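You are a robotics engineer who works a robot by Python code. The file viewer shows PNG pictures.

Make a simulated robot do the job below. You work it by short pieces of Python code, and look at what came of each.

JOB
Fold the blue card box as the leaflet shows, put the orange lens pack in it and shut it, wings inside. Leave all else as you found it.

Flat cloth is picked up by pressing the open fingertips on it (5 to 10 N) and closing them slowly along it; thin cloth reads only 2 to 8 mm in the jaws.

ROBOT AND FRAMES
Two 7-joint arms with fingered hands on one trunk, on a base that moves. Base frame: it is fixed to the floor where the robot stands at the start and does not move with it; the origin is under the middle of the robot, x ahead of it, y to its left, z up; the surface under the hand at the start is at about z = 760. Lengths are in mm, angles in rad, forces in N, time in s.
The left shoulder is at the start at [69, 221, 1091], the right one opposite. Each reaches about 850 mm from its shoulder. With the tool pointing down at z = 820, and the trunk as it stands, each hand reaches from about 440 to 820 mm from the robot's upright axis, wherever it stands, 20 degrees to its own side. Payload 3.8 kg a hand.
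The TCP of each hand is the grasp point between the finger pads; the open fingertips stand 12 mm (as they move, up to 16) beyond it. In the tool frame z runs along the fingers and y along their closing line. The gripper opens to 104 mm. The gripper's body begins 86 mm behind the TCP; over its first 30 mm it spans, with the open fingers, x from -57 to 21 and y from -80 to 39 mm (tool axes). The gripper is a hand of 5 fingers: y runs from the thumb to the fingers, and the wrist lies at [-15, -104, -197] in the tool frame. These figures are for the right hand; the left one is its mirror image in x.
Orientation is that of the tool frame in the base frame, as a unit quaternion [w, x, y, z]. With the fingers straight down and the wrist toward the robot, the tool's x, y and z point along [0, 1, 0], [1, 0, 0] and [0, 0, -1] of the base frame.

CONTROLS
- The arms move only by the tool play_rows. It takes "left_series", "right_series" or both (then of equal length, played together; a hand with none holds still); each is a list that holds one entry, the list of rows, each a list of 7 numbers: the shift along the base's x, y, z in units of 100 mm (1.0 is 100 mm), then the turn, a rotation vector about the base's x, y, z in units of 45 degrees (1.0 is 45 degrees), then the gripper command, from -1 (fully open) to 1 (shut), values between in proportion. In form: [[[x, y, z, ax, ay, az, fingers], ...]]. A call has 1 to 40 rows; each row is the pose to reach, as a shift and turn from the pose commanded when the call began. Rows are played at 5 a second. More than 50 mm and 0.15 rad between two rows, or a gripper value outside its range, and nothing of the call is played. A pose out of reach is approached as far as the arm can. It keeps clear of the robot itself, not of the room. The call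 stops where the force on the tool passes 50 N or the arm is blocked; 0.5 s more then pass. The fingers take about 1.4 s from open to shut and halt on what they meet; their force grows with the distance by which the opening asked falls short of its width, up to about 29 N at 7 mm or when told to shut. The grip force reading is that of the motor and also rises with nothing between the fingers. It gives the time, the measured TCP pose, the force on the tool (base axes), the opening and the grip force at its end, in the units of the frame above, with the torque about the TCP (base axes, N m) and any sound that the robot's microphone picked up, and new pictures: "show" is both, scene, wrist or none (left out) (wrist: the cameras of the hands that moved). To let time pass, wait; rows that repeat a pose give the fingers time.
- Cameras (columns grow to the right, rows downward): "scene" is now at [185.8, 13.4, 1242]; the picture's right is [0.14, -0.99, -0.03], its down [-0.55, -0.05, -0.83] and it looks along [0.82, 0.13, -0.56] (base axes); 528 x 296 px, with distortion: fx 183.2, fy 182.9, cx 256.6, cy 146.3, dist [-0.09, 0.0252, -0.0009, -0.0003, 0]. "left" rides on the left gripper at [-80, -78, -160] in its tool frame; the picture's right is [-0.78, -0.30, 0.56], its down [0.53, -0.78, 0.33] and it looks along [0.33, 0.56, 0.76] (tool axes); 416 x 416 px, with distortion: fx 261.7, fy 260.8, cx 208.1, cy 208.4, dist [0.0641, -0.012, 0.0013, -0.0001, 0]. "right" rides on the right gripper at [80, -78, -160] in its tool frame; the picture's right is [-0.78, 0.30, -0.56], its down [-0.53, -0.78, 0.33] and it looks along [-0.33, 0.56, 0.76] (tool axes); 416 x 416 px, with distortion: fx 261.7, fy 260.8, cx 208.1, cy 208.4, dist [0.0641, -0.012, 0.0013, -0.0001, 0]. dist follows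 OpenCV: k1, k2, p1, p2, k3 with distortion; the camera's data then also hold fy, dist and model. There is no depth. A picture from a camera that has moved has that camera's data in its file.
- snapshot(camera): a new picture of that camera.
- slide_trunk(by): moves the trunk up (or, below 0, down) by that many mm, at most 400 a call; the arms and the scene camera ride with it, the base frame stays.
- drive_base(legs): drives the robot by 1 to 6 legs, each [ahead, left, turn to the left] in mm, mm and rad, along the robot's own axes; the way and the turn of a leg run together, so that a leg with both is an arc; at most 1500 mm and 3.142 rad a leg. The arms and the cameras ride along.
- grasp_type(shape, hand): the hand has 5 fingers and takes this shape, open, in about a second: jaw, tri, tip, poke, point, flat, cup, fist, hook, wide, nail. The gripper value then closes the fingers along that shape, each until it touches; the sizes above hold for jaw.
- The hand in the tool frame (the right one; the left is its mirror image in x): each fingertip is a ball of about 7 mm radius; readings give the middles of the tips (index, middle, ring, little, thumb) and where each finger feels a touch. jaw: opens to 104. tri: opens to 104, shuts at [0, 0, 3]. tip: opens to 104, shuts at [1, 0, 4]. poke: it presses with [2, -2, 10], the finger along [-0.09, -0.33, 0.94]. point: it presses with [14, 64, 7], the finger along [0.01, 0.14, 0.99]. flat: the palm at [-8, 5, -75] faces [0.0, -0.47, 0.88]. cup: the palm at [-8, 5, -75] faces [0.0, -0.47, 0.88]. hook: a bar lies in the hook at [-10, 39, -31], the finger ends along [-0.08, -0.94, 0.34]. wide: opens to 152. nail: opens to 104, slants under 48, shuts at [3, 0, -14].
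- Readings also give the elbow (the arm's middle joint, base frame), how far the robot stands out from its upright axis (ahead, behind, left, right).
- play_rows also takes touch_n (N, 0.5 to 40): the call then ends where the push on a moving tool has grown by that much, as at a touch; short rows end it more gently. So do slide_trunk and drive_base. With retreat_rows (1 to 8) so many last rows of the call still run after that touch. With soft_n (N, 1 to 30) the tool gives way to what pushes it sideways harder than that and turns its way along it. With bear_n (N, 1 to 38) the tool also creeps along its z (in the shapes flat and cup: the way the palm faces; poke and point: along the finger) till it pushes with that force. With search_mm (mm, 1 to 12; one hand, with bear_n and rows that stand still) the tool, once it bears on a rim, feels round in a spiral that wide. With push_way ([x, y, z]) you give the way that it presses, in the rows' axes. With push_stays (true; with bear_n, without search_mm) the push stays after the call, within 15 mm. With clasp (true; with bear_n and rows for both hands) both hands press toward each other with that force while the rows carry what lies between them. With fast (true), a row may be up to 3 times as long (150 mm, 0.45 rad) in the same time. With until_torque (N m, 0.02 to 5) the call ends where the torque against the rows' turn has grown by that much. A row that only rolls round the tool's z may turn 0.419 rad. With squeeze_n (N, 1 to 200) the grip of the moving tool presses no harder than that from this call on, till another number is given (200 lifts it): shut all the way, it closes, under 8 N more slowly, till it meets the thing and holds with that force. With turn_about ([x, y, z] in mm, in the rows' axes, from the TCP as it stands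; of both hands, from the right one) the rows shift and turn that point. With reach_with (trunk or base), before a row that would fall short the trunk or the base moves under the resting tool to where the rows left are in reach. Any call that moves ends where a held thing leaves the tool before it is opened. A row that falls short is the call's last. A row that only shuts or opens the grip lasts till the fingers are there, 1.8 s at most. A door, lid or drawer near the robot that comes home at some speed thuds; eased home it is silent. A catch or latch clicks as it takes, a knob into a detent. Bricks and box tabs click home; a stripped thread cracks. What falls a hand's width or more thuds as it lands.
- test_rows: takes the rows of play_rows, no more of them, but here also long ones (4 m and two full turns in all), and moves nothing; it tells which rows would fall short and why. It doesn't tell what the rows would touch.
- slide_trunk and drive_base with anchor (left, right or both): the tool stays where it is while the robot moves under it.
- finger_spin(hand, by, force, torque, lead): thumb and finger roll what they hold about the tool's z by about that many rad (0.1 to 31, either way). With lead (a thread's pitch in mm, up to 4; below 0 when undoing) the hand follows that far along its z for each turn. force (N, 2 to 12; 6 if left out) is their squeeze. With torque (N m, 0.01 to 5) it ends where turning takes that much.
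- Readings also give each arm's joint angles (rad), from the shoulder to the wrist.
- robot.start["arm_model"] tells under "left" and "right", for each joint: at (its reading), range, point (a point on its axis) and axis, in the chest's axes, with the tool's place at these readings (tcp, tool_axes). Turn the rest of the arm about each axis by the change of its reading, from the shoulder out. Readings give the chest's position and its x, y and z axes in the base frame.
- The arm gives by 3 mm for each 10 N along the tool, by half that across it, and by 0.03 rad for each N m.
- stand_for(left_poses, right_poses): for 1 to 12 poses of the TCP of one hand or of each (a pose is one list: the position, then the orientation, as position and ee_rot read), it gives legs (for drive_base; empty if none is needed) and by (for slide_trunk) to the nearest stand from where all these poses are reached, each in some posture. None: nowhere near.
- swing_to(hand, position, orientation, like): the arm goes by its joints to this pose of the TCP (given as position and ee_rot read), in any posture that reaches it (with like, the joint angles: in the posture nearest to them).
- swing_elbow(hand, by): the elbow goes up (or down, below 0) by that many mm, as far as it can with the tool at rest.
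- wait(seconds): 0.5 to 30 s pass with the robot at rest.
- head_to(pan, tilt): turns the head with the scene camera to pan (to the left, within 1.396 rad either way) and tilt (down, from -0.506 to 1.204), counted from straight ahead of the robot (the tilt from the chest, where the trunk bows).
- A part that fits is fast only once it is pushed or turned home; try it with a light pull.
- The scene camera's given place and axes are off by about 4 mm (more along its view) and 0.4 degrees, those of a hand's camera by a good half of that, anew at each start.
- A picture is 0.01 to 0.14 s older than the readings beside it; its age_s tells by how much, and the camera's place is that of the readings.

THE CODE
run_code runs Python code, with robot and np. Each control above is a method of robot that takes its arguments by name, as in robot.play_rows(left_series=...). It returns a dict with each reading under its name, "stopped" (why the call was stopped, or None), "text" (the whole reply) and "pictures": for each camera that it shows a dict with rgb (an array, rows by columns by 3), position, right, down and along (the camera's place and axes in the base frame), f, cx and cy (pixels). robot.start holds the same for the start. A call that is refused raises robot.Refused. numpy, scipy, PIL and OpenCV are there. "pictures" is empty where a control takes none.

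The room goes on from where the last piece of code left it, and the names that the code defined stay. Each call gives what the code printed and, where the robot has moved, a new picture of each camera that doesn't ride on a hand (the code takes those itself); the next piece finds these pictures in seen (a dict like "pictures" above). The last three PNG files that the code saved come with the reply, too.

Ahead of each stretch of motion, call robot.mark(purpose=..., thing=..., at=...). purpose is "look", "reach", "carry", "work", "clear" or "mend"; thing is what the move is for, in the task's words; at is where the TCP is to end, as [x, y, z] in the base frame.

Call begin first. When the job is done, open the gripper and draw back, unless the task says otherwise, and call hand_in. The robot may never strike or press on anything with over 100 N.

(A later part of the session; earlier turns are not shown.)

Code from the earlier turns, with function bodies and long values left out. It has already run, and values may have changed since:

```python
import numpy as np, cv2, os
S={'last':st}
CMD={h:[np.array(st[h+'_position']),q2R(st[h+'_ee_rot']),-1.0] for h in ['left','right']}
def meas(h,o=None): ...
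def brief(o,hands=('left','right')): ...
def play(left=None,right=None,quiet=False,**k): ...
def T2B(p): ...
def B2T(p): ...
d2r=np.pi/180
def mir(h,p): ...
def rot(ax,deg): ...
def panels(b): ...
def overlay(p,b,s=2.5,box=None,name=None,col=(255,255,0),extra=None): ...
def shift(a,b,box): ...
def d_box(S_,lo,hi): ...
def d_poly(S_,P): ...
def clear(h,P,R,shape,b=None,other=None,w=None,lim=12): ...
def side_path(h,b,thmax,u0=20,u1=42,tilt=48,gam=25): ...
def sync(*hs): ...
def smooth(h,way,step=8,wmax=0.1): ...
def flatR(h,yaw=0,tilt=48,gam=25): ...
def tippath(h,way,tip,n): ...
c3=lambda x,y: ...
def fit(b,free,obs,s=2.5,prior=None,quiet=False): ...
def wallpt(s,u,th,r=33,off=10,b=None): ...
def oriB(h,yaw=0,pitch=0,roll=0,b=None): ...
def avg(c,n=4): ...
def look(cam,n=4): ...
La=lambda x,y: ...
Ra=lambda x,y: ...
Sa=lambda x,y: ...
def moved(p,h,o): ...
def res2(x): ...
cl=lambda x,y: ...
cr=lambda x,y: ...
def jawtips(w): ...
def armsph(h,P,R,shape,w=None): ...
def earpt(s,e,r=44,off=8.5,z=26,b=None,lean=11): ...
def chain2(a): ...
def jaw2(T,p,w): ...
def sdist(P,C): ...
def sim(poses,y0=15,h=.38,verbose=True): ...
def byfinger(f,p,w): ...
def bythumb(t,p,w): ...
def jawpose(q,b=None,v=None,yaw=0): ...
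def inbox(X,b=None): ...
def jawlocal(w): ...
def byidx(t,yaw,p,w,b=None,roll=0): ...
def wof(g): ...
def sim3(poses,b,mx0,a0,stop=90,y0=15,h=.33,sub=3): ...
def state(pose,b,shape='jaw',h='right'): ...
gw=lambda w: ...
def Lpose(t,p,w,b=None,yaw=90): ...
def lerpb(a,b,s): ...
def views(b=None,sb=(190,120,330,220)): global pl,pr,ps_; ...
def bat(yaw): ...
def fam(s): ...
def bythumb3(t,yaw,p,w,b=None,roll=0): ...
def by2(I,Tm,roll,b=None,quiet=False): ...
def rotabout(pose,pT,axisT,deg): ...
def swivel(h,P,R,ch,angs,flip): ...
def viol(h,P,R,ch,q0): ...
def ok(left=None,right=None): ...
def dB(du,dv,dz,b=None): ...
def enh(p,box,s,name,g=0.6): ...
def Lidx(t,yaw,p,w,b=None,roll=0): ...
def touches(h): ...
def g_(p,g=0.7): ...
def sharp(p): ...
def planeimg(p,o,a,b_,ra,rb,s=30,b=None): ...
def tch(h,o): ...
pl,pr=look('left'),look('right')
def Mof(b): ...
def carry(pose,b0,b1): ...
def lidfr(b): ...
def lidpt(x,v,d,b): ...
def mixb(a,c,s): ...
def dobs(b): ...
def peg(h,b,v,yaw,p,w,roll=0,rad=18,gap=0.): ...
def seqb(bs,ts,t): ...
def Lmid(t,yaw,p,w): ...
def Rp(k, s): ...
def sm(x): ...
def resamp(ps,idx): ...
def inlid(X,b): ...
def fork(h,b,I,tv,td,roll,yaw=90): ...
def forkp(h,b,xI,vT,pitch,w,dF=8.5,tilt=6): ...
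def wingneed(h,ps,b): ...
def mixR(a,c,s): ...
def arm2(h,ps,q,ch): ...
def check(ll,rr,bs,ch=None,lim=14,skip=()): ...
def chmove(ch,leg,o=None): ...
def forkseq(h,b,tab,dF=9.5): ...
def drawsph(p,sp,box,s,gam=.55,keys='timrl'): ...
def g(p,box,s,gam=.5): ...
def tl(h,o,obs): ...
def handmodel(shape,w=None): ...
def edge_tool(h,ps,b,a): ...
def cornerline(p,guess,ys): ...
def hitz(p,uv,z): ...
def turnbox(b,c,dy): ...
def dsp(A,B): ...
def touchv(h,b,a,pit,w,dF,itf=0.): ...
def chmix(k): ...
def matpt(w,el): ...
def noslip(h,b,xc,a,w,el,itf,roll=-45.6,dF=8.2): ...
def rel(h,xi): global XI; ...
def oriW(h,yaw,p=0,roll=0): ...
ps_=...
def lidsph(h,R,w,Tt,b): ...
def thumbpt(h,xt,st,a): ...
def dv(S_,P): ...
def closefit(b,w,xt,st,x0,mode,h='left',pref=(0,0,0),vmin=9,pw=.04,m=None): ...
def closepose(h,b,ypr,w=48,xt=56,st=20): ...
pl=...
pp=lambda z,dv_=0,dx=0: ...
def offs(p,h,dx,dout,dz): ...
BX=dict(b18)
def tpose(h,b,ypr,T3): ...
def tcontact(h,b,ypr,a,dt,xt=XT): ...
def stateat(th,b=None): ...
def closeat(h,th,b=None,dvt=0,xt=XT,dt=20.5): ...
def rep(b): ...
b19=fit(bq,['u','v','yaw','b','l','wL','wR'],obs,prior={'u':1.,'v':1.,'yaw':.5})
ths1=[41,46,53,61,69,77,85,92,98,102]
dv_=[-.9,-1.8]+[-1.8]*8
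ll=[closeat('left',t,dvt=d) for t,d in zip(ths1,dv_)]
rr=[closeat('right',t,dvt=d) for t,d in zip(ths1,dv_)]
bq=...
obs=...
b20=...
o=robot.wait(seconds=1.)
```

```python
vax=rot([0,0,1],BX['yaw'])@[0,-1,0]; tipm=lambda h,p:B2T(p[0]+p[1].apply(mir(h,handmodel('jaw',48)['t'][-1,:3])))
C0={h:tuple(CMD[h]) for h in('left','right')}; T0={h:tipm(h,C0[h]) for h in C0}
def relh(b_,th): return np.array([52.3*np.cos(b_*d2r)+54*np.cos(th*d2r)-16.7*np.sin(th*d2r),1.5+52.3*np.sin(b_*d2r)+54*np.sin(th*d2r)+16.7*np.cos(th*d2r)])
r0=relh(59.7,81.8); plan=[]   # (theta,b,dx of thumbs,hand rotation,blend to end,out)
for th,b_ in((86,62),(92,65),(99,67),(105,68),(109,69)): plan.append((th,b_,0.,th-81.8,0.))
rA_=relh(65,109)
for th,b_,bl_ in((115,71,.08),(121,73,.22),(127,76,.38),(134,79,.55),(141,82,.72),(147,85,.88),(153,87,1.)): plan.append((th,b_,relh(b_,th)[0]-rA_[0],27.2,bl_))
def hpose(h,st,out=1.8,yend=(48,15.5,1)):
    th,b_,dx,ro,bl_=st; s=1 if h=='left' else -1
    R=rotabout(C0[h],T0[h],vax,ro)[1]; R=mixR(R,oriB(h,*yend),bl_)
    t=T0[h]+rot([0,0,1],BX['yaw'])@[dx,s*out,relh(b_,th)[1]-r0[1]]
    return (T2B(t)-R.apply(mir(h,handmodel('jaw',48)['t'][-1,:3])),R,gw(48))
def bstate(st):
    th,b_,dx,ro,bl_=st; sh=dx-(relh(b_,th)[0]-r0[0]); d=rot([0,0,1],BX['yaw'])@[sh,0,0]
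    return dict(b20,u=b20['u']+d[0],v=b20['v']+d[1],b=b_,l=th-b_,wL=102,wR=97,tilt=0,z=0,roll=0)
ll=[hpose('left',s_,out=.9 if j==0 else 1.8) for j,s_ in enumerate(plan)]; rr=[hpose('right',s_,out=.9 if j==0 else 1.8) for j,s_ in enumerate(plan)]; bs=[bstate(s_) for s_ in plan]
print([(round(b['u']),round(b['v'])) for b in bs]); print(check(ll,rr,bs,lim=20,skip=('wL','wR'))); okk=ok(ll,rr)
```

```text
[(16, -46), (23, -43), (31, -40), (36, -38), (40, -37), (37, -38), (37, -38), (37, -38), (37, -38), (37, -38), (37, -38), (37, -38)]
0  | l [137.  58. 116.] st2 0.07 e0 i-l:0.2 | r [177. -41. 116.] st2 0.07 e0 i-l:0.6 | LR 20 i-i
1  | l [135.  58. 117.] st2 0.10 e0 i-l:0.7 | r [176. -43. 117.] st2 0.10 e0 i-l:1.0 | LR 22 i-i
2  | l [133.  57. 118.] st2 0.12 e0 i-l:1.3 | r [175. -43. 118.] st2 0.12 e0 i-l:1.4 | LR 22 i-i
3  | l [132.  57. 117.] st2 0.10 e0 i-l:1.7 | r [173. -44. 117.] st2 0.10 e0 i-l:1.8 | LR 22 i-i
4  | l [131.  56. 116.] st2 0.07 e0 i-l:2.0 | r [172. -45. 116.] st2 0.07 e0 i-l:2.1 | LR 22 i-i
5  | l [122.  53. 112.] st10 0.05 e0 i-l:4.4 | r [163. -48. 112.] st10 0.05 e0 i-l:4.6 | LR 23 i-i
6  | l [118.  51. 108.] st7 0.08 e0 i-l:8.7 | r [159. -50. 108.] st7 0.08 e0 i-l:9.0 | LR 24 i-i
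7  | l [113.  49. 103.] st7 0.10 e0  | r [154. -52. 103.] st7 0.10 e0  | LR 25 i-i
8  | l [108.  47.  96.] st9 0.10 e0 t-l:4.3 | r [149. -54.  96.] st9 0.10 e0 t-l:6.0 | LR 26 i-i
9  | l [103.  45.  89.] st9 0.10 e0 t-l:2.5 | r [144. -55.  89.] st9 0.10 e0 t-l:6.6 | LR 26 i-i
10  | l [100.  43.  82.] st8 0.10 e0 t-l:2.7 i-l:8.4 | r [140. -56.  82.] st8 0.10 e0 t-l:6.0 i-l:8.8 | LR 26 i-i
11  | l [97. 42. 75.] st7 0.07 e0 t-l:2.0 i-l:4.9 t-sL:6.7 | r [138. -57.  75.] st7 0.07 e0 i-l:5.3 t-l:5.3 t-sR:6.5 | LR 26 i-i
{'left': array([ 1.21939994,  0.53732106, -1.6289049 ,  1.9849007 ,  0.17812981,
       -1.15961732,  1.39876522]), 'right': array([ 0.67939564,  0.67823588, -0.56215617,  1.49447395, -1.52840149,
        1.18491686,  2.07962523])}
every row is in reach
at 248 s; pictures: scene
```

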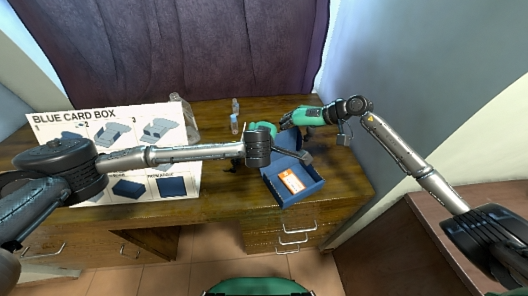

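```python
import inspect
print(len(ll),len(rr),len(bs))
for j,(p,b) in enumerate(zip(plan,bs)): print(j,p,{k:round(float(v),1) for k,v in b.items()})
views(b20,(200,100,360,230))
rep(b20)
```

```text
12 12 12
0 (86, 62, 0.0, 4.200000000000003, 0.0) {'u': 15.8, 'v': -46.5, 'yaw': 21.4, 'sL': 90.0, 'sR': 90.0, 'eL': 90.0, 'eR': 90.0, 'f': 90.0, 't': 90.0, 'i': 90.0, 'b': 62.0, 'l': 24.0, 'wL': 102.0, 'wR': 97.0, 'tilt': 0.0, 'z': 0.0, 'roll': 0.0}
1 (92, 65, 0.0, 10.200000000000003, 0.0) {'u': 23.3, 'v': -43.4, 'yaw': 21.4, 'sL': 90.0, 'sR': 90.0, 'eL': 90.0, 'eR': 90.0, 'f': 90.0, 't': 90.0, 'i': 90.0, 'b': 65.0, 'l': 27.0, 'wL': 102.0, 'wR': 97.0, 'tilt': 0.0, 'z': 0.0, 'roll': 0.0}
2 (99, 67, 0.0, 17.200000000000003, 0.0) {'u': 30.7, 'v': -40.4, 'yaw': 21.4, 'sL': 90.0, 'sR': 90.0, 'eL': 90.0, 'eR': 90.0, 'f': 90.0, 't': 90.0, 'i': 90.0, 'b': 67.0, 'l': 32.0, 'wL': 102.0, 'wR': 97.0, 'tilt': 0.0, 'z': 0.0, 'roll': 0.0}
3 (105, 68, 0.0, 23.200000000000003, 0.0) {'u': 36.3, 'v': -38.1, 'yaw': 21.4, 'sL': 90.0, 'sR': 90.0, 'eL': 90.0, 'eR': 90.0, 'f': 90.0, 't': 90.0, 'i': 90.0, 'b': 68.0, 'l': 37.0, 'wL': 102.0, 'wR': 97.0, 'tilt': 0.0, 'z': 0.0, 'roll': 0.0}
4 (109, 69, 0.0, 27.200000000000003, 0.0) {'u': 40.1, 'v': -36.5, 'yaw': 21.4, 'sL': 90.0, 'sR': 90.0, 'eL': 90.0, 'eR': 90.0, 'f': 90.0, 't': 90.0, 'i': 90.0, 'b': 69.0, 'l': 40.0, 'wL': 102.0, 'wR': 97.0, 'tilt': 0.0, 'z': 0.0, 'roll': 0.0}
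5 (115, 71, np.float64(-9.661606235244049), 27.2, 0.08) {'u': 37.0, 'v': -37.8, 'yaw': 21.4, 'sL': 90.0, 'sR': 90.0, 'eL': 90.0, 'eR': 90.0, 'f': 90.0, 't': 90.0, 'i': 90.0, 'b': 71.0, 'l': 44.0, 'wL': 102.0, 'wR': 97.0, 'tilt': 0.0, 'z': 0.0, 'roll': 0.0}
6 (121, 73, np.float64(-15.5678043457126), 27.2, 0.22) {'u': 37.0, 'v': -37.8, 'yaw': 21.4, 'sL': 90.0, 'sR': 90.0, 'eL': 90.0, 'eR': 90.0, 'f': 90.0, 't': 90.0, 'i': 90.0, 'b': 73.0, 'l': 48.0, 'wL': 102.0, 'wR': 97.0, 'tilt': 0.0, 'z': 0.0, 'roll': 0.0}
7 (127, 76, np.float64(-21.91480366398131), 27.2, 0.38) {'u': 37.0, 'v': -37.8, 'yaw': 21.4, 'sL': 90.0, 'sR': 90.0, 'eL': 90.0, 'eR': 90.0, 'f': 90.0, 't': 90.0, 'i': 90.0, 'b': 76.0, 'l': 51.0, 'wL': 102.0, 'wR': 97.0, 'tilt': 0.0, 'z': 0.0, 'roll': 0.0}
8 (134, 79, np.float64(-28.27731074809156), 27.2, 0.55) {'u': 37.0, 'v': -37.8, 'yaw': 21.4, 'sL': 90.0, 'sR': 90.0, 'eL': 90.0, 'eR': 90.0, 'f': 90.0, 't': 90.0, 'i': 90.0, 'b': 79.0, 'l': 55.0, 'wL': 102.0, 'wR': 97.0, 'tilt': 0.0, 'z': 0.0, 'roll': 0.0}
9 (141, 82, np.float64(-33.92887380484082), 27.2, 0.72) {'u': 37.0, 'v': -37.8, 'yaw': 21.4, 'sL': 90.0, 'sR': 90.0, 'eL': 90.0, 'eR': 90.0, 'f': 90.0, 't': 90.0, 'i': 90.0, 'b': 82.0, 'l': 59.0, 'wL': 102.0, 'wR': 97.0, 'tilt': 0.0, 'z': 0.0, 'roll': 0.0}
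10 (147, 85, np.float64(-38.55753174394486), 27.2, 0.88) {'u': 37.0, 'v': -37.8, 'yaw': 21.4, 'sL': 90.0, 'sR': 90.0, 'eL': 90.0, 'eR': 90.0, 'f': 90.0, 't': 90.0, 'i': 90.0, 'b': 85.0, 'l': 62.0, 'wL': 102.0, 'wR': 97.0, 'tilt': 0.0, 'z': 0.0, 'roll': 0.0}
11 (153, 87, np.float64(-41.69091767615985), 27.2, 1.0) {'u': 37.0, 'v': -37.8, 'yaw': 21.4, 'sL': 90.0, 'sR': 90.0, 'eL': 90.0, 'eR': 90.0, 'f': 90.0, 't': 90.0, 'i': 90.0, 'b': 87.0, 'l': 66.0, 'wL': 102.0, 'wR': 97.0, 'tilt': 0.0, 'z': 0.0, 'roll': 0.0}
left idx [ 72.2  29.9 -21.2] thumb [53.8 74.2 18.7] [-0.1, -32.2, 2.4] touch [[53.6, 68.4, 15.8]]
right idx [ 72.6 -27.8 -19.4] thumb [ 54.9 -74.3  18.4] [0.4, -31.0, 2.6] touch [[55.6, -67.8, 17.6]]
at 248 s; pictures: a_l.png, a_r.png, a_s.png
```

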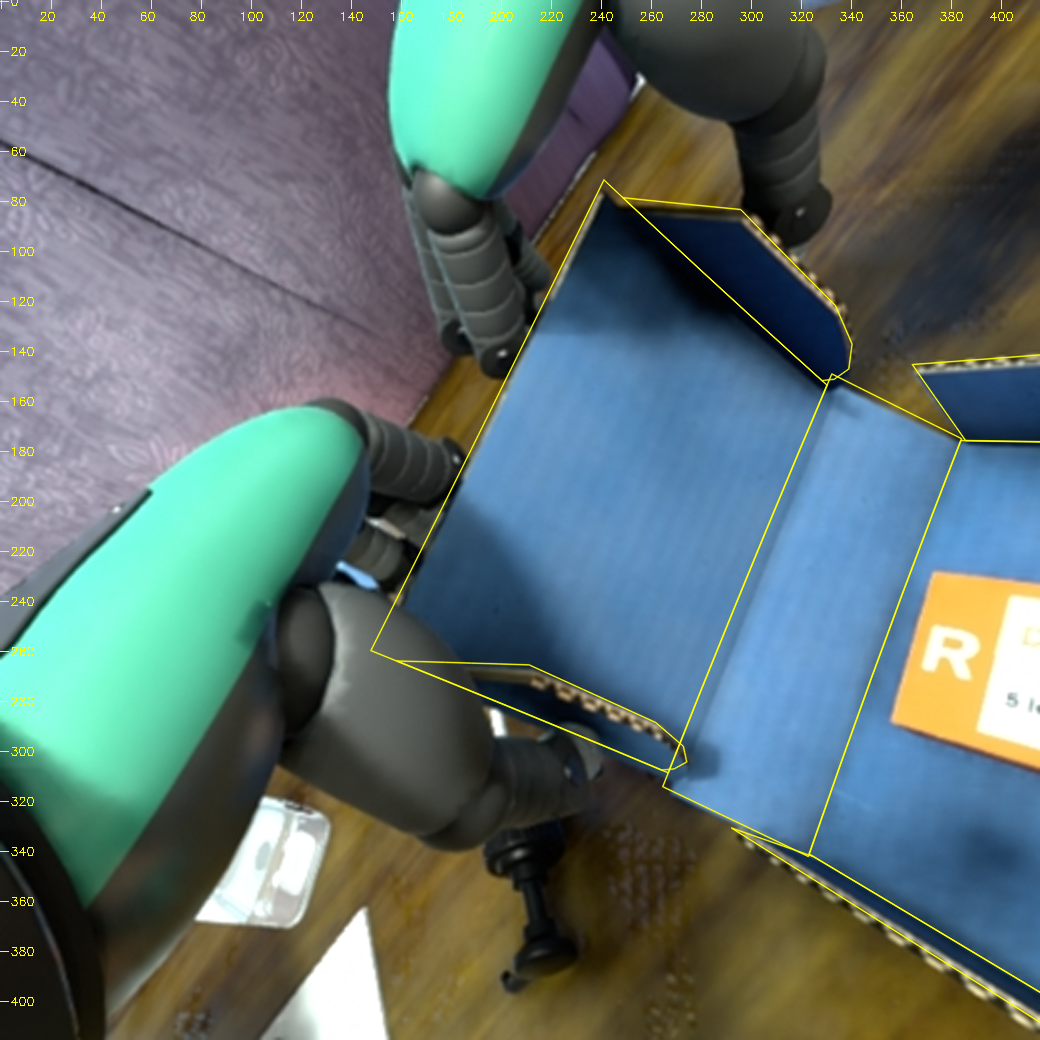

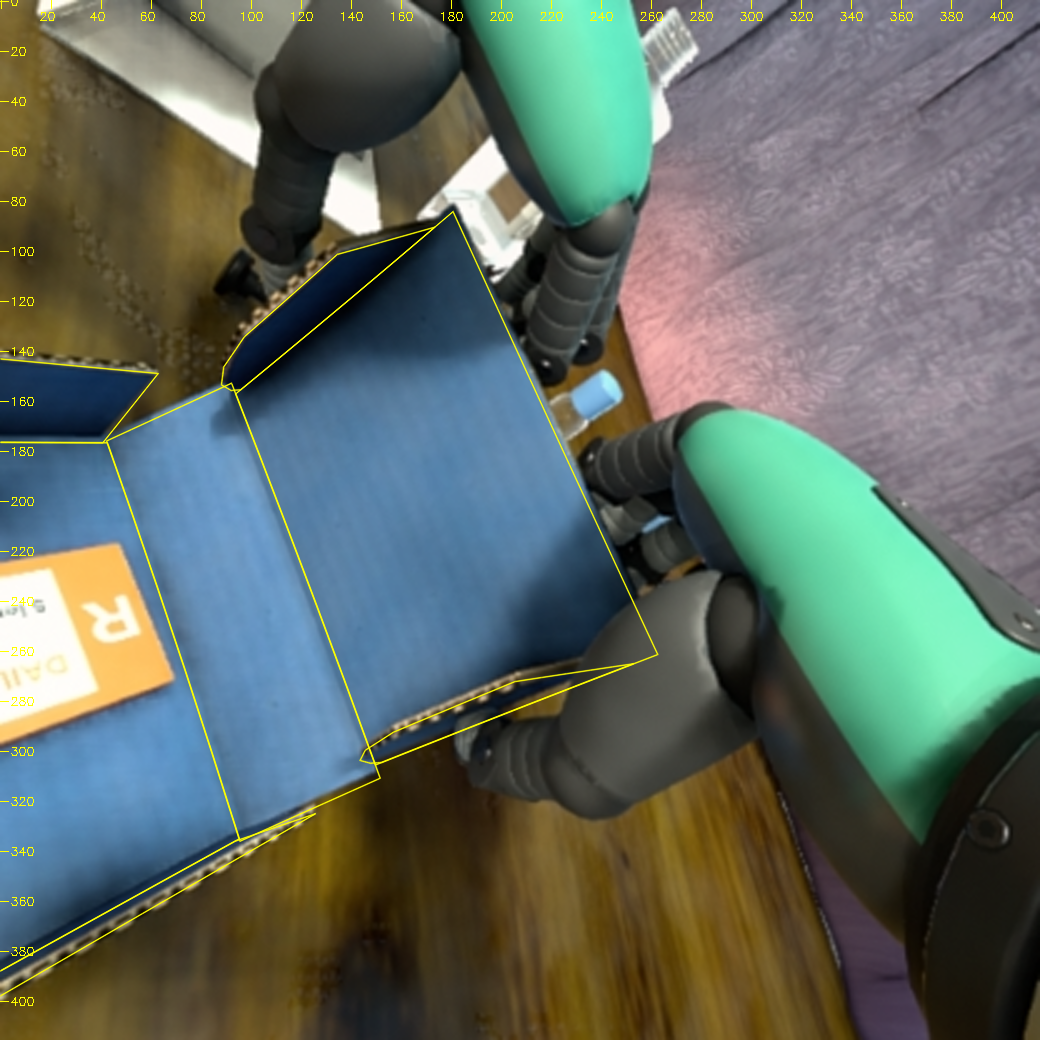

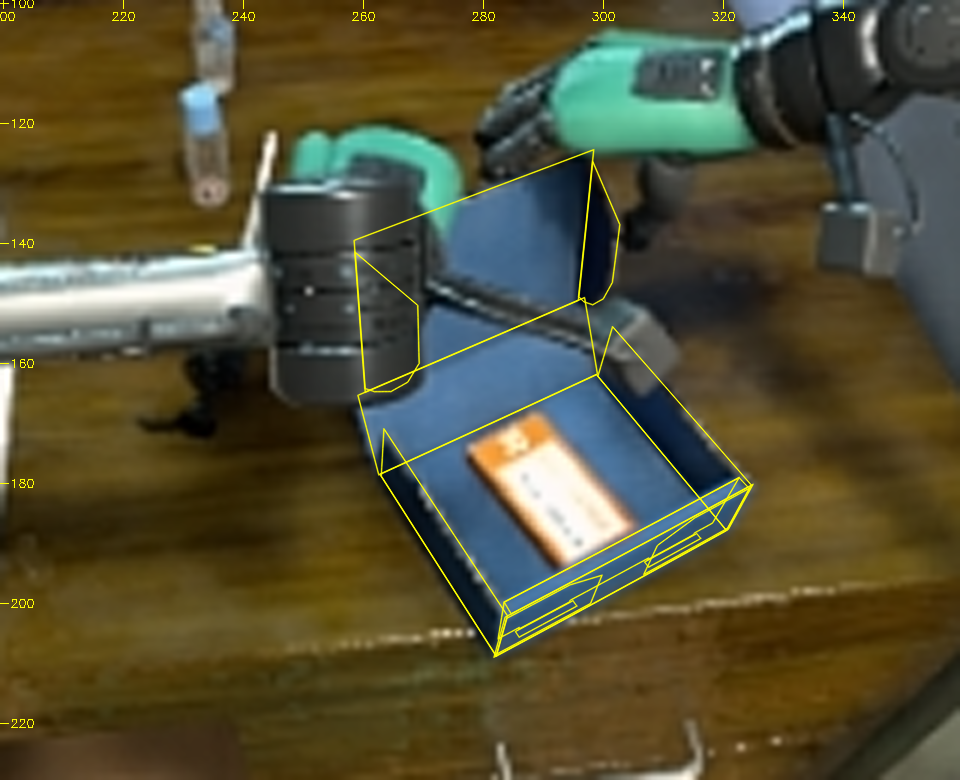

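```python
robot.mark(purpose="work", thing="lid of the blue card box", at=list(map(float,ll[4][0])))
if ok(ll[:5],rr[:5]):
    o=play(ll[:5],rr[:5])
views(bs[4],(200,100,360,230)); rep(bs[4])
```

```text
every row is in reach
t 249.2 stopped None {}
  left [529.0, 70.7, 875.5] [0.091, 0.735, 0.569, 0.357] F [-1.4, 2.3, -0.2] T [0.02, 0.06, -0.02] w 48.1 g 0.0 elb [327.5, 385.9, 1045.9]
  right [578.1, -26.2, 877.1] [0.276, 0.152, 0.917, 0.246] F [0.5, -2.7, 1.4] T [-0.06, 0.06, 0.01] w 48.5 g 0.0 elb [151.2, -297.3, 943.8]
   > left_touch: [[-13.4, 36.8, -32.6], -, -, -, [-3.3, -27.8, 3.9]]
   > right_touch: [[12.8, 35.3, -31.8], -, -, -, [4.6, -28.0, 4.2]]
   > left joints allow a turn about the tool's z of: [4.538, -1.396]
   > right joints allow a turn about the tool's z of: [1.047, -4.014]
   > stops so far: 1
left idx [ 74.3  30.2 -19. ] thumb [55.3 74.9 20.4] [-0.1, -32.3, 2.8] touch [[107.8, 21.3, -3.8], [55.0, 69.4, 18.8]]
right idx [ 76.2 -28.9 -19.2] thumb [ 56.4 -75.8  21.1] [1.0, -32.8, 3.2] touch [[108.6, -23.3, -1.9], [56.3, -69.9, 19.8]]
at 249 s; pictures: scene, a_l.png, a_r.png, a_s.png
```

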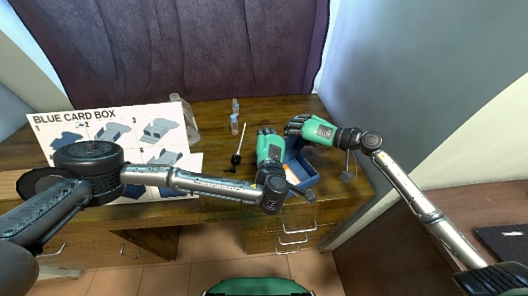

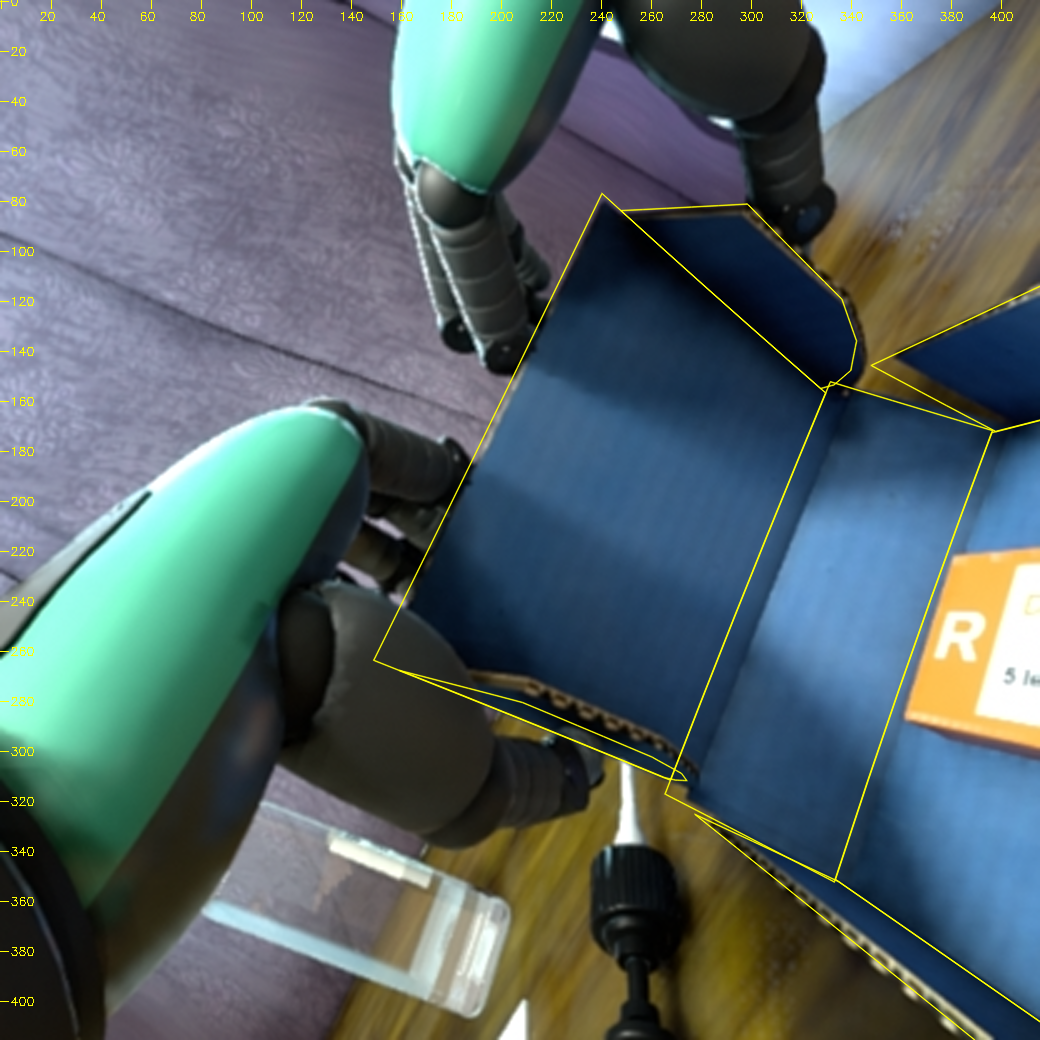

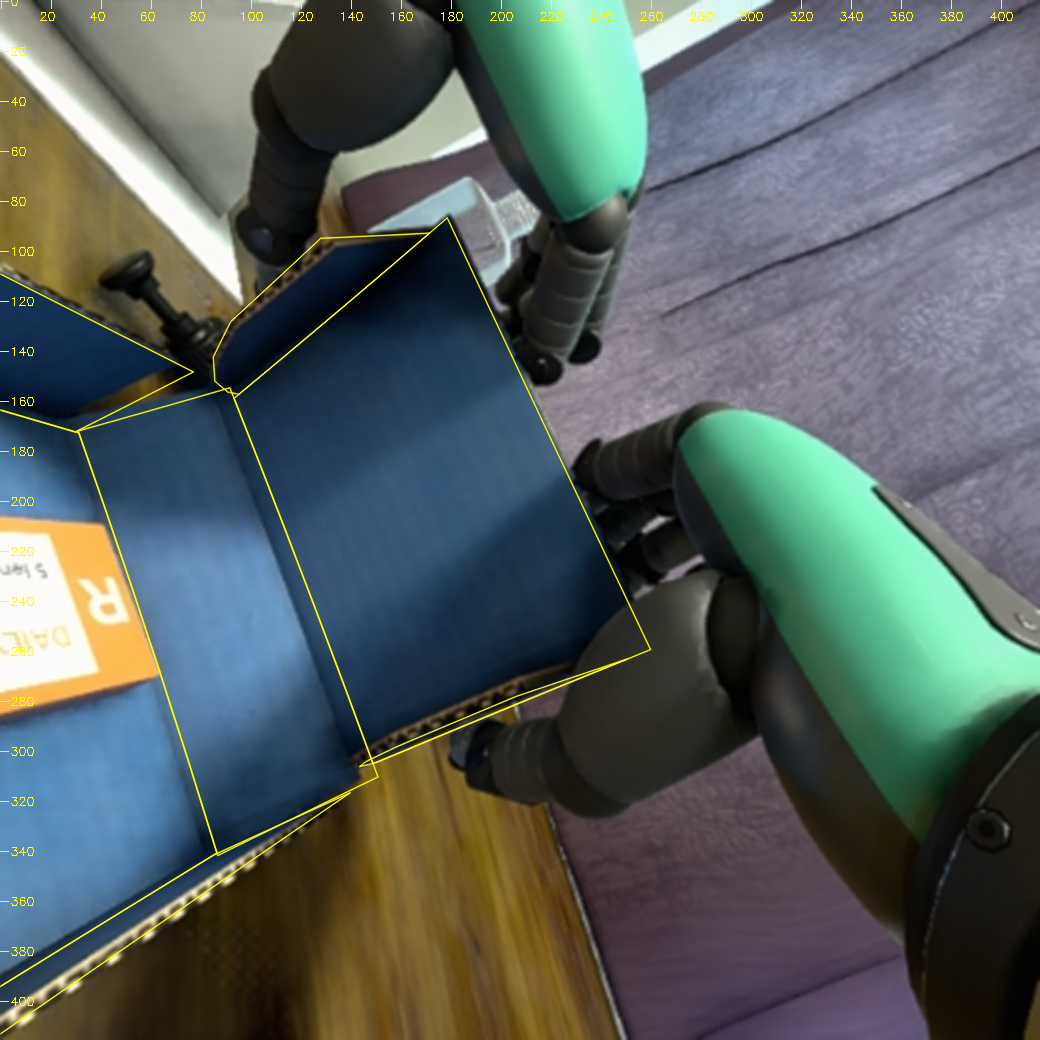

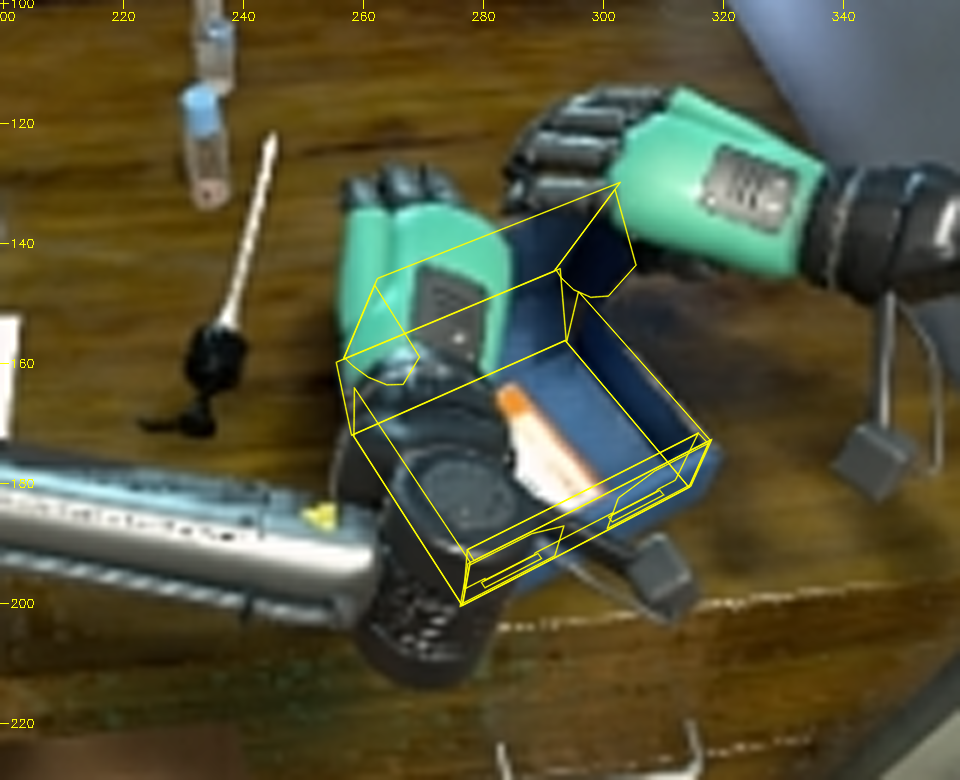

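```python
from PIL import Image
def plain(p,name,gam=0.6,s=2.5):
    a=(255*(p['rgb']/255.)**gam).astype('uint8'); Image.fromarray(a).resize((int(a.shape[1]*s),int(a.shape[0]*s)),Image.BICUBIC).save(name)
plain(pl,'/tmp/p_l.png'); plain(pr,'/tmp/p_r.png')
```

```text
at 249 s; pictures: p_l.png, p_r.png
```

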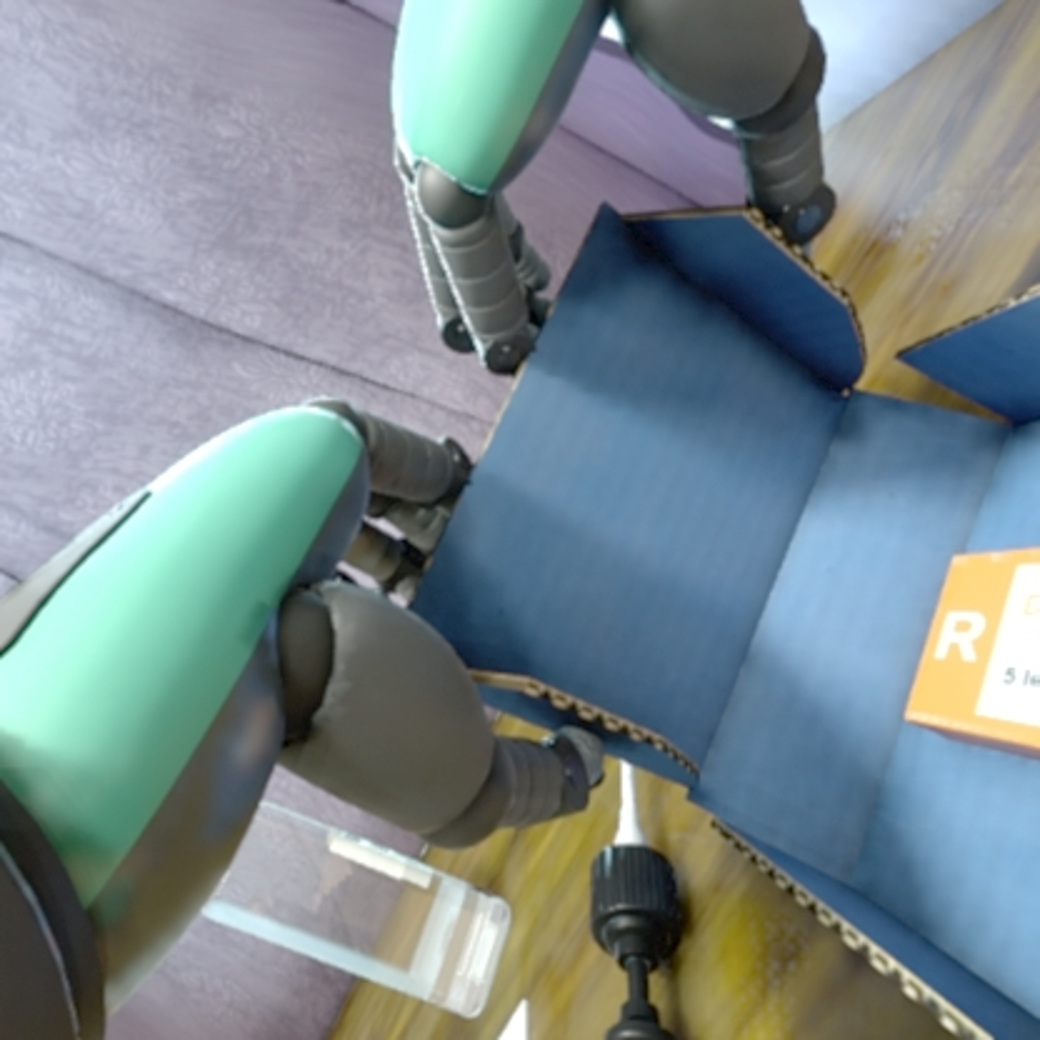

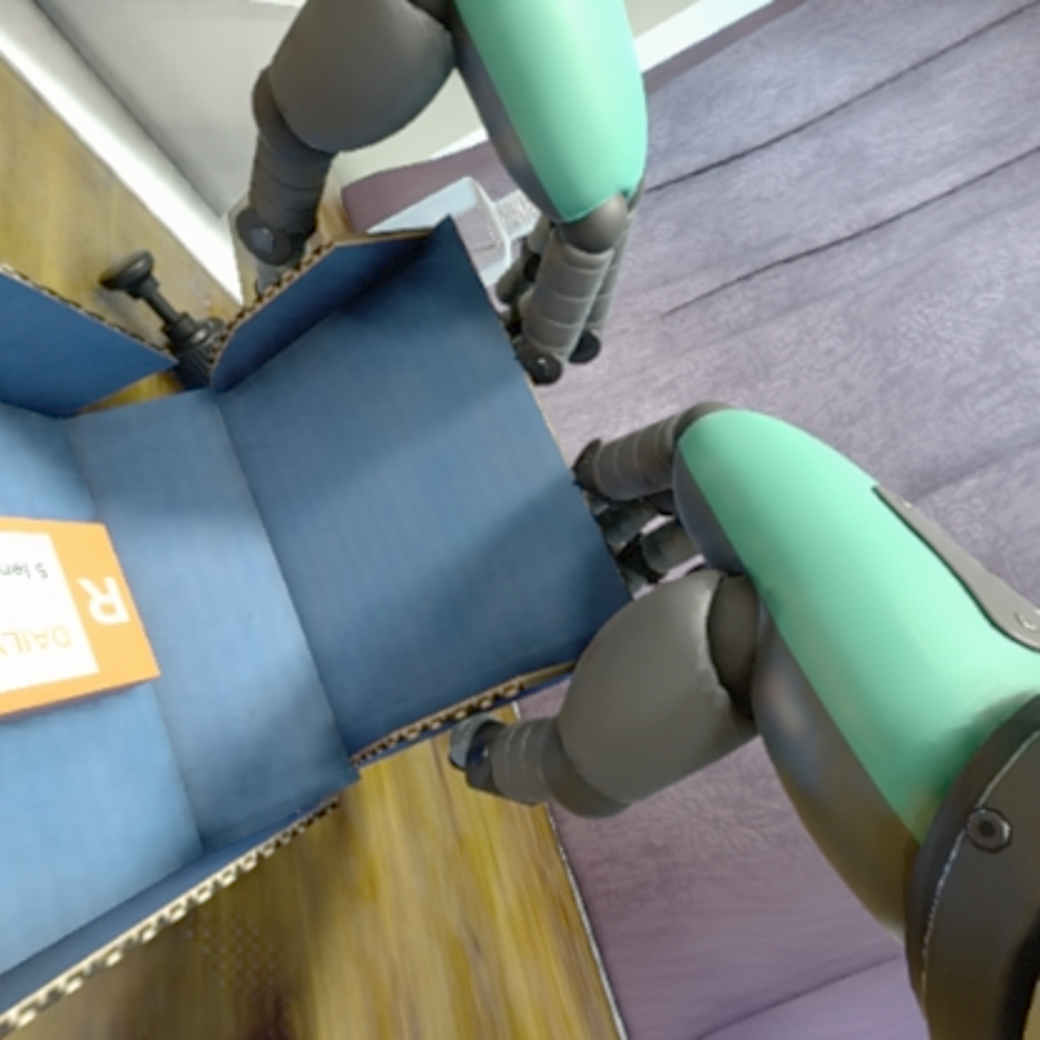

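```python
obs=[(pl,'l',3,(606,202)),(pl,'wR',2,(750,210)),(pl,'wR',3,(848,298)),(pl,'sR',2,(896,356)),(pl,'b',0,(1012,424)),(pl,'b',2,(689,800)),(pl,'sL',2,(711,822)),(pl,'sL',(2,3),(970,1030)),(pl,'wL',2,(530,684)),(pl,'wL',3,(660,742)),(pl,'b',3,(853,390)),(pl,'sR',(2,3),(1036,290)),
(pr,'l',2,(450,215)),(pr,'wL',2,(333,243)),(pr,'wL',3,(232,322)),(pr,'sL',2,(178,362)),(pr,'b',1,(62,419)),(pr,'b',3,(360,779)),(pr,'sR',2,(338,802)),(pr,'sR',(2,3),(10,1025)),(pr,'wR',2,(520,686)),(pr,'sL',(2,3),(5,268)),(pr,'base',(1,2),(200,845))]
b21=fit(bs[4],['u','v','yaw','b','l','wL','wR','tilt','sL','sR'],obs,prior={'tilt':3,'sL':3,'sR':3})
overlay(pl,b21,name='/tmp/a_l.png'); overlay(pr,b21,name='/tmp/a_r.png'); overlay(ps_,b21,s=6,box=(200,100,360,230),name='/tmp/a_s.png')
rep(b21)
P=panels(b21)
for k in('wL','wR','b','sL','sR'): print(k,inbox(P[k],b21).tolist())
```

```text
{'u': 31.3, 'v': -38.9, 'yaw': 21.3, 'sL': 91.8, 'sR': 89.1, 'eL': np.float64(90.0), 'eR': np.float64(90.0), 'f': np.float64(90.0), 't': np.float64(90.0), 'i': np.float64(90.0), 'b': 63.6, 'l': 43.0, 'wL': 109.0, 'wR': 98.6, 'tilt': 0.1, 'z': 0, 'roll': 0} res [-1.3, -2.6, -2.0, -2.0, -0.7, 0.6, -1.7, -0.2, 2.1, 0.7, -5.8, 1.4, -0.5, 0.5, -0.3, -1.9, 0.3, -0.6, 0.5, -4.2, -3.3, 0.5, -2.1, 0.2, -1.7, 1.6, 0.3, 2.7, -0.7, 0.9, -2.6, 1.2, 2.8, 0.6, -0.4, -0.1, 0.0, -2.1, 0.8, 2.5, 1.9]
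left idx [ 75.4  29.4 -20.9] thumb [54.8 74.  17.8] [-0.1, -32.3, 2.8] touch [[108.2, 20.5, -4.3], [54.6, 68.6, 16.2]]
right idx [ 77.2 -29.6 -21.1] thumb [ 55.8 -76.7  18.3] [1.0, -32.8, 3.2] touch [[108.9, -24.1, -2.5], [55.7, -70.7, 17.0]]
wL [[144.8, 72.4, 51.5], [116.6, 72.4, 145.3], [85.4, 59.7, 121.3], [96.8, 59.7, 83.0], [109.6, 62.3, 67.0], [124.7, 66.2, 55.9], [137.9, 70.1, 51.5]]
wR [[144.8, -72.4, 51.5], [116.6, -72.4, 145.3], [83.7, -66.6, 120.8], [95.2, -66.6, 82.5], [108.3, -67.8, 66.6], [123.9, -69.6, 55.7], [137.6, -71.4, 51.4]]
b [[122.5, -77.0, 1.7], [122.5, 77.0, 1.7], [145.7, 77.0, 48.6], [145.7, -77.0, 48.6]]
sL [[0.0, 76.2, 1.5], [121.0, 76.2, 1.7], [120.9, 74.7, 50.0], [-0.1, 74.7, 49.8]]
sR [[-0.0, -76.2, 1.5], [121.0, -76.2, 1.7], [120.9, -77.0, 50.0], [-0.1, -77.0, 49.8]]
at 249 s; pictures: a_l.png, a_r.png, a_s.png
```

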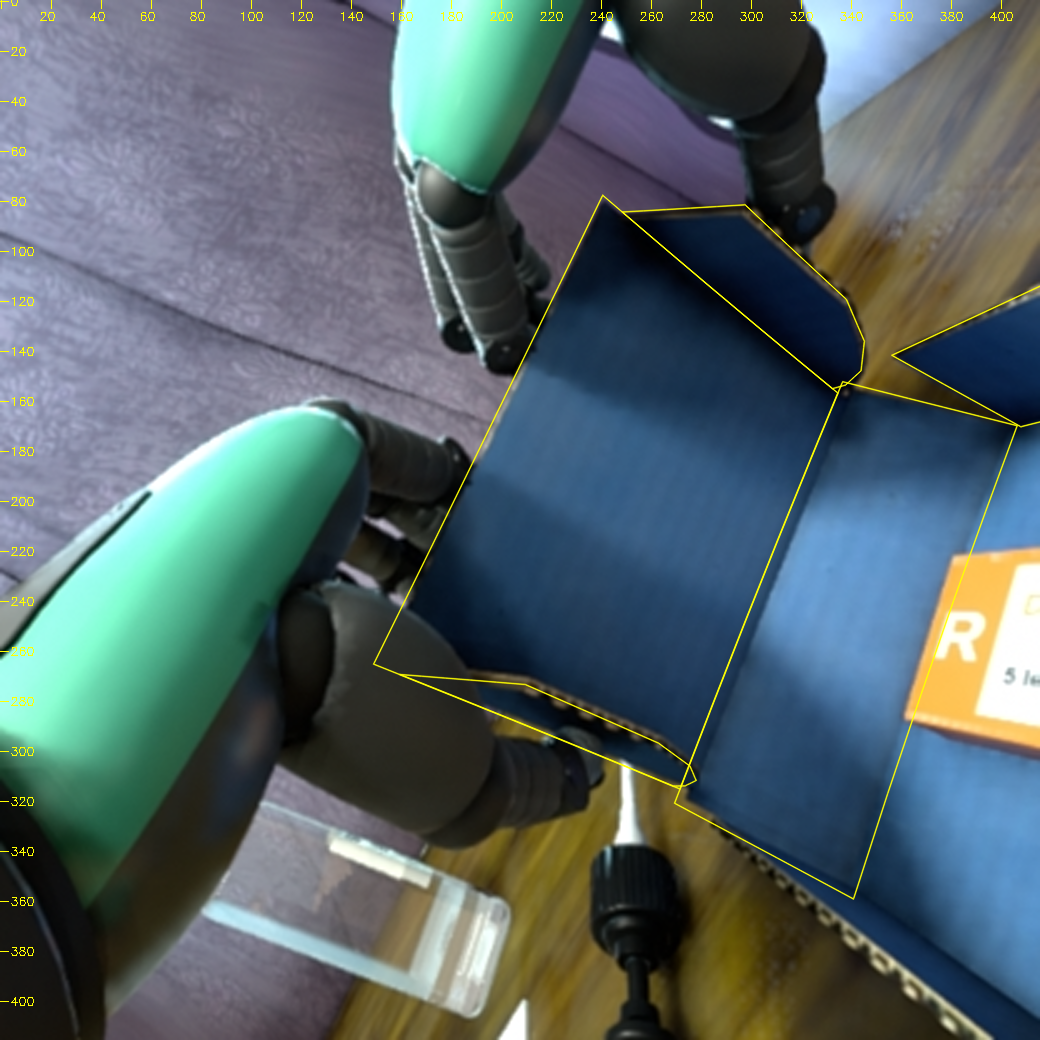

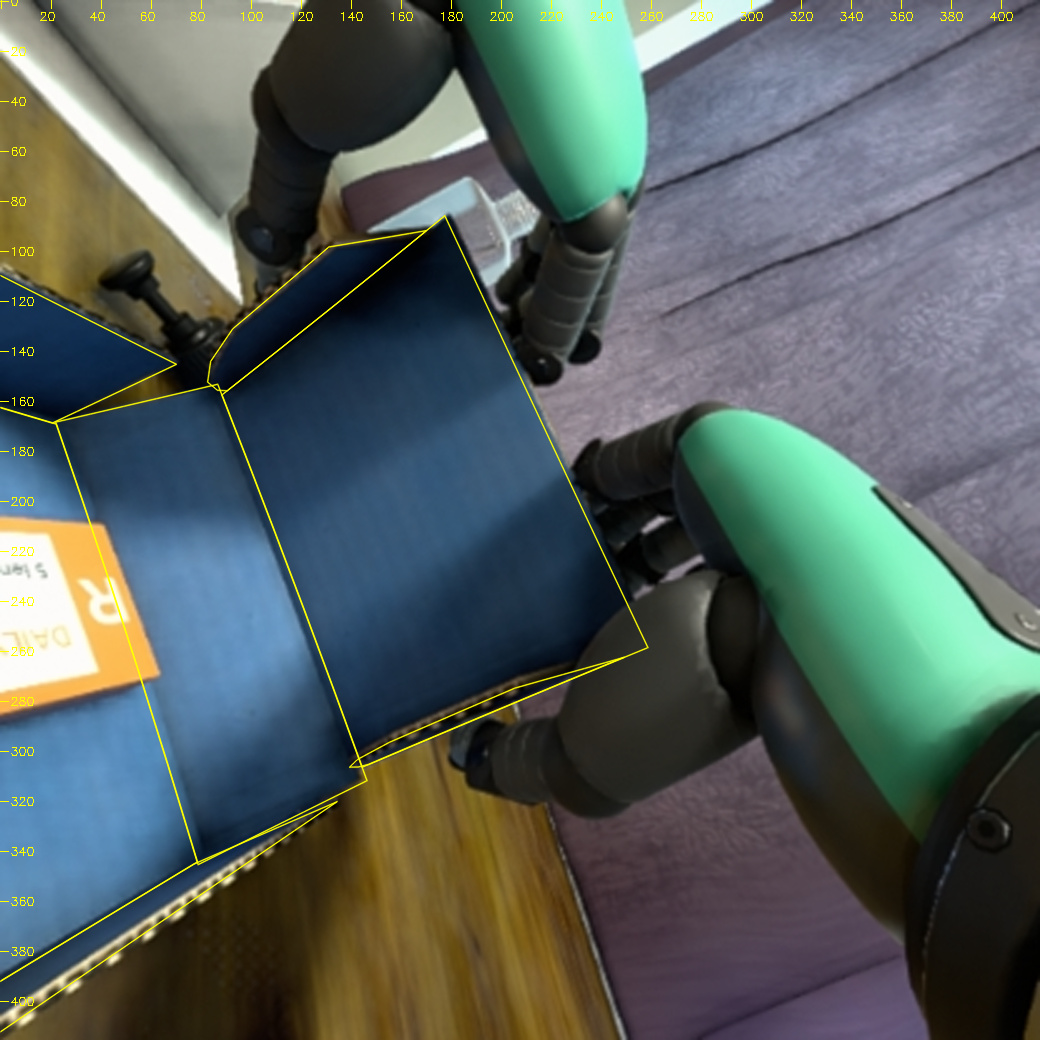

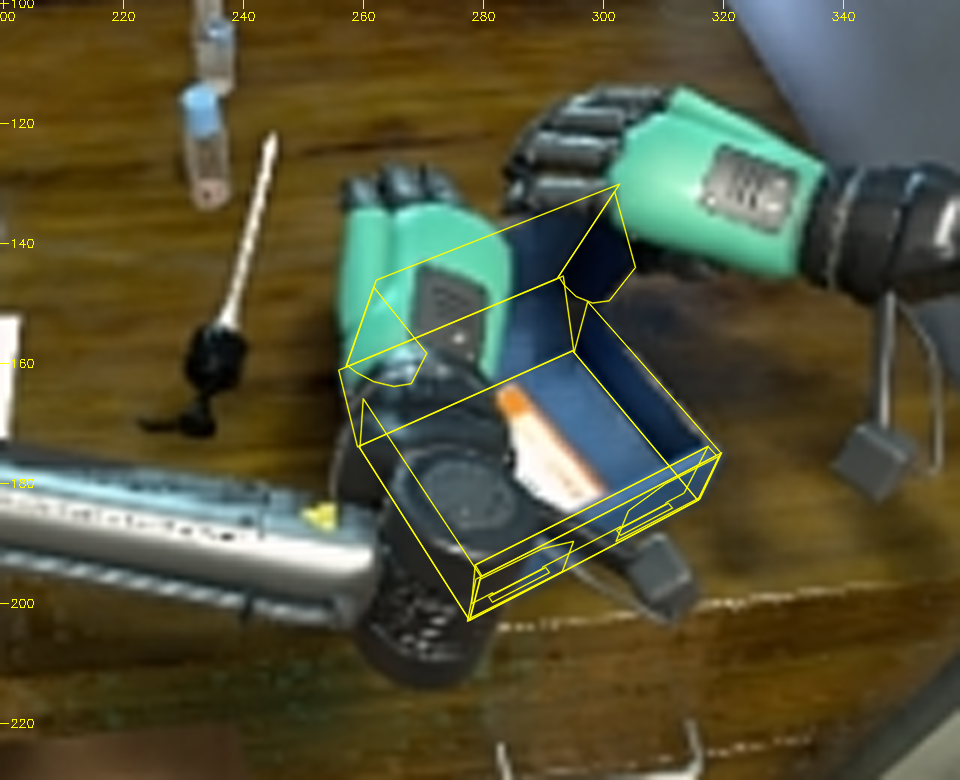

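```python
robot.mark(purpose="work", thing="lid of the blue card box, wings inside", at=list(map(float,ll[8][0])))
if ok(ll[5:9],rr[5:9]):
    o=play(ll[5:9],rr[5:9])
views(bs[8],(200,100,360,230)); rep(bs[8])
plain(pl,'/tmp/p_l.png'); plain(pr,'/tmp/p_r.png')
```

```text
every row is in reach
t 250.5 stopped None {}
  left [506.7, 60.4, 856.4] [0.103, 0.785, 0.577, 0.2] F [-2.2, 2.5, 0.0] T [0.0, 0.03, -0.06] w 47.5 g 0.1 elb [315.7, 419.9, 1043.5]
  right [557.3, -38.0, 857.5] [0.133, 0.137, 0.963, 0.188] F [1.9, -3.1, 0.4] T [-0.06, -0.03, 0.06] w 47.7 g 0.0 elb [180.2, -309.9, 972.2]
   > left_touch: [-, -, -, -, [-2.4, -25.7, 3.2]]
   > right_touch: [-, -, -, -, [3.5, -26.1, 3.3]]
   > left joints allow a turn about the tool's z of: [1.396, -1.396]
   > right joints allow a turn about the tool's z of: [1.222, -4.538]
   > stops so far: 1
left idx [ 48.9  30.6 -22.8] thumb [57.  76.  18.1] [0.0, -31.4, 3.1] touch [[56.9, 70.4, 15.5]]
right idx [ 50.6 -29.5 -22.8] thumb [ 57.8 -77.9  17.7] [-0.6, -32.4, 2.9] touch [[57.9, -70.6, 15.9]]
at 251 s; pictures: scene, a_s.png, p_l.png, p_r.png
```

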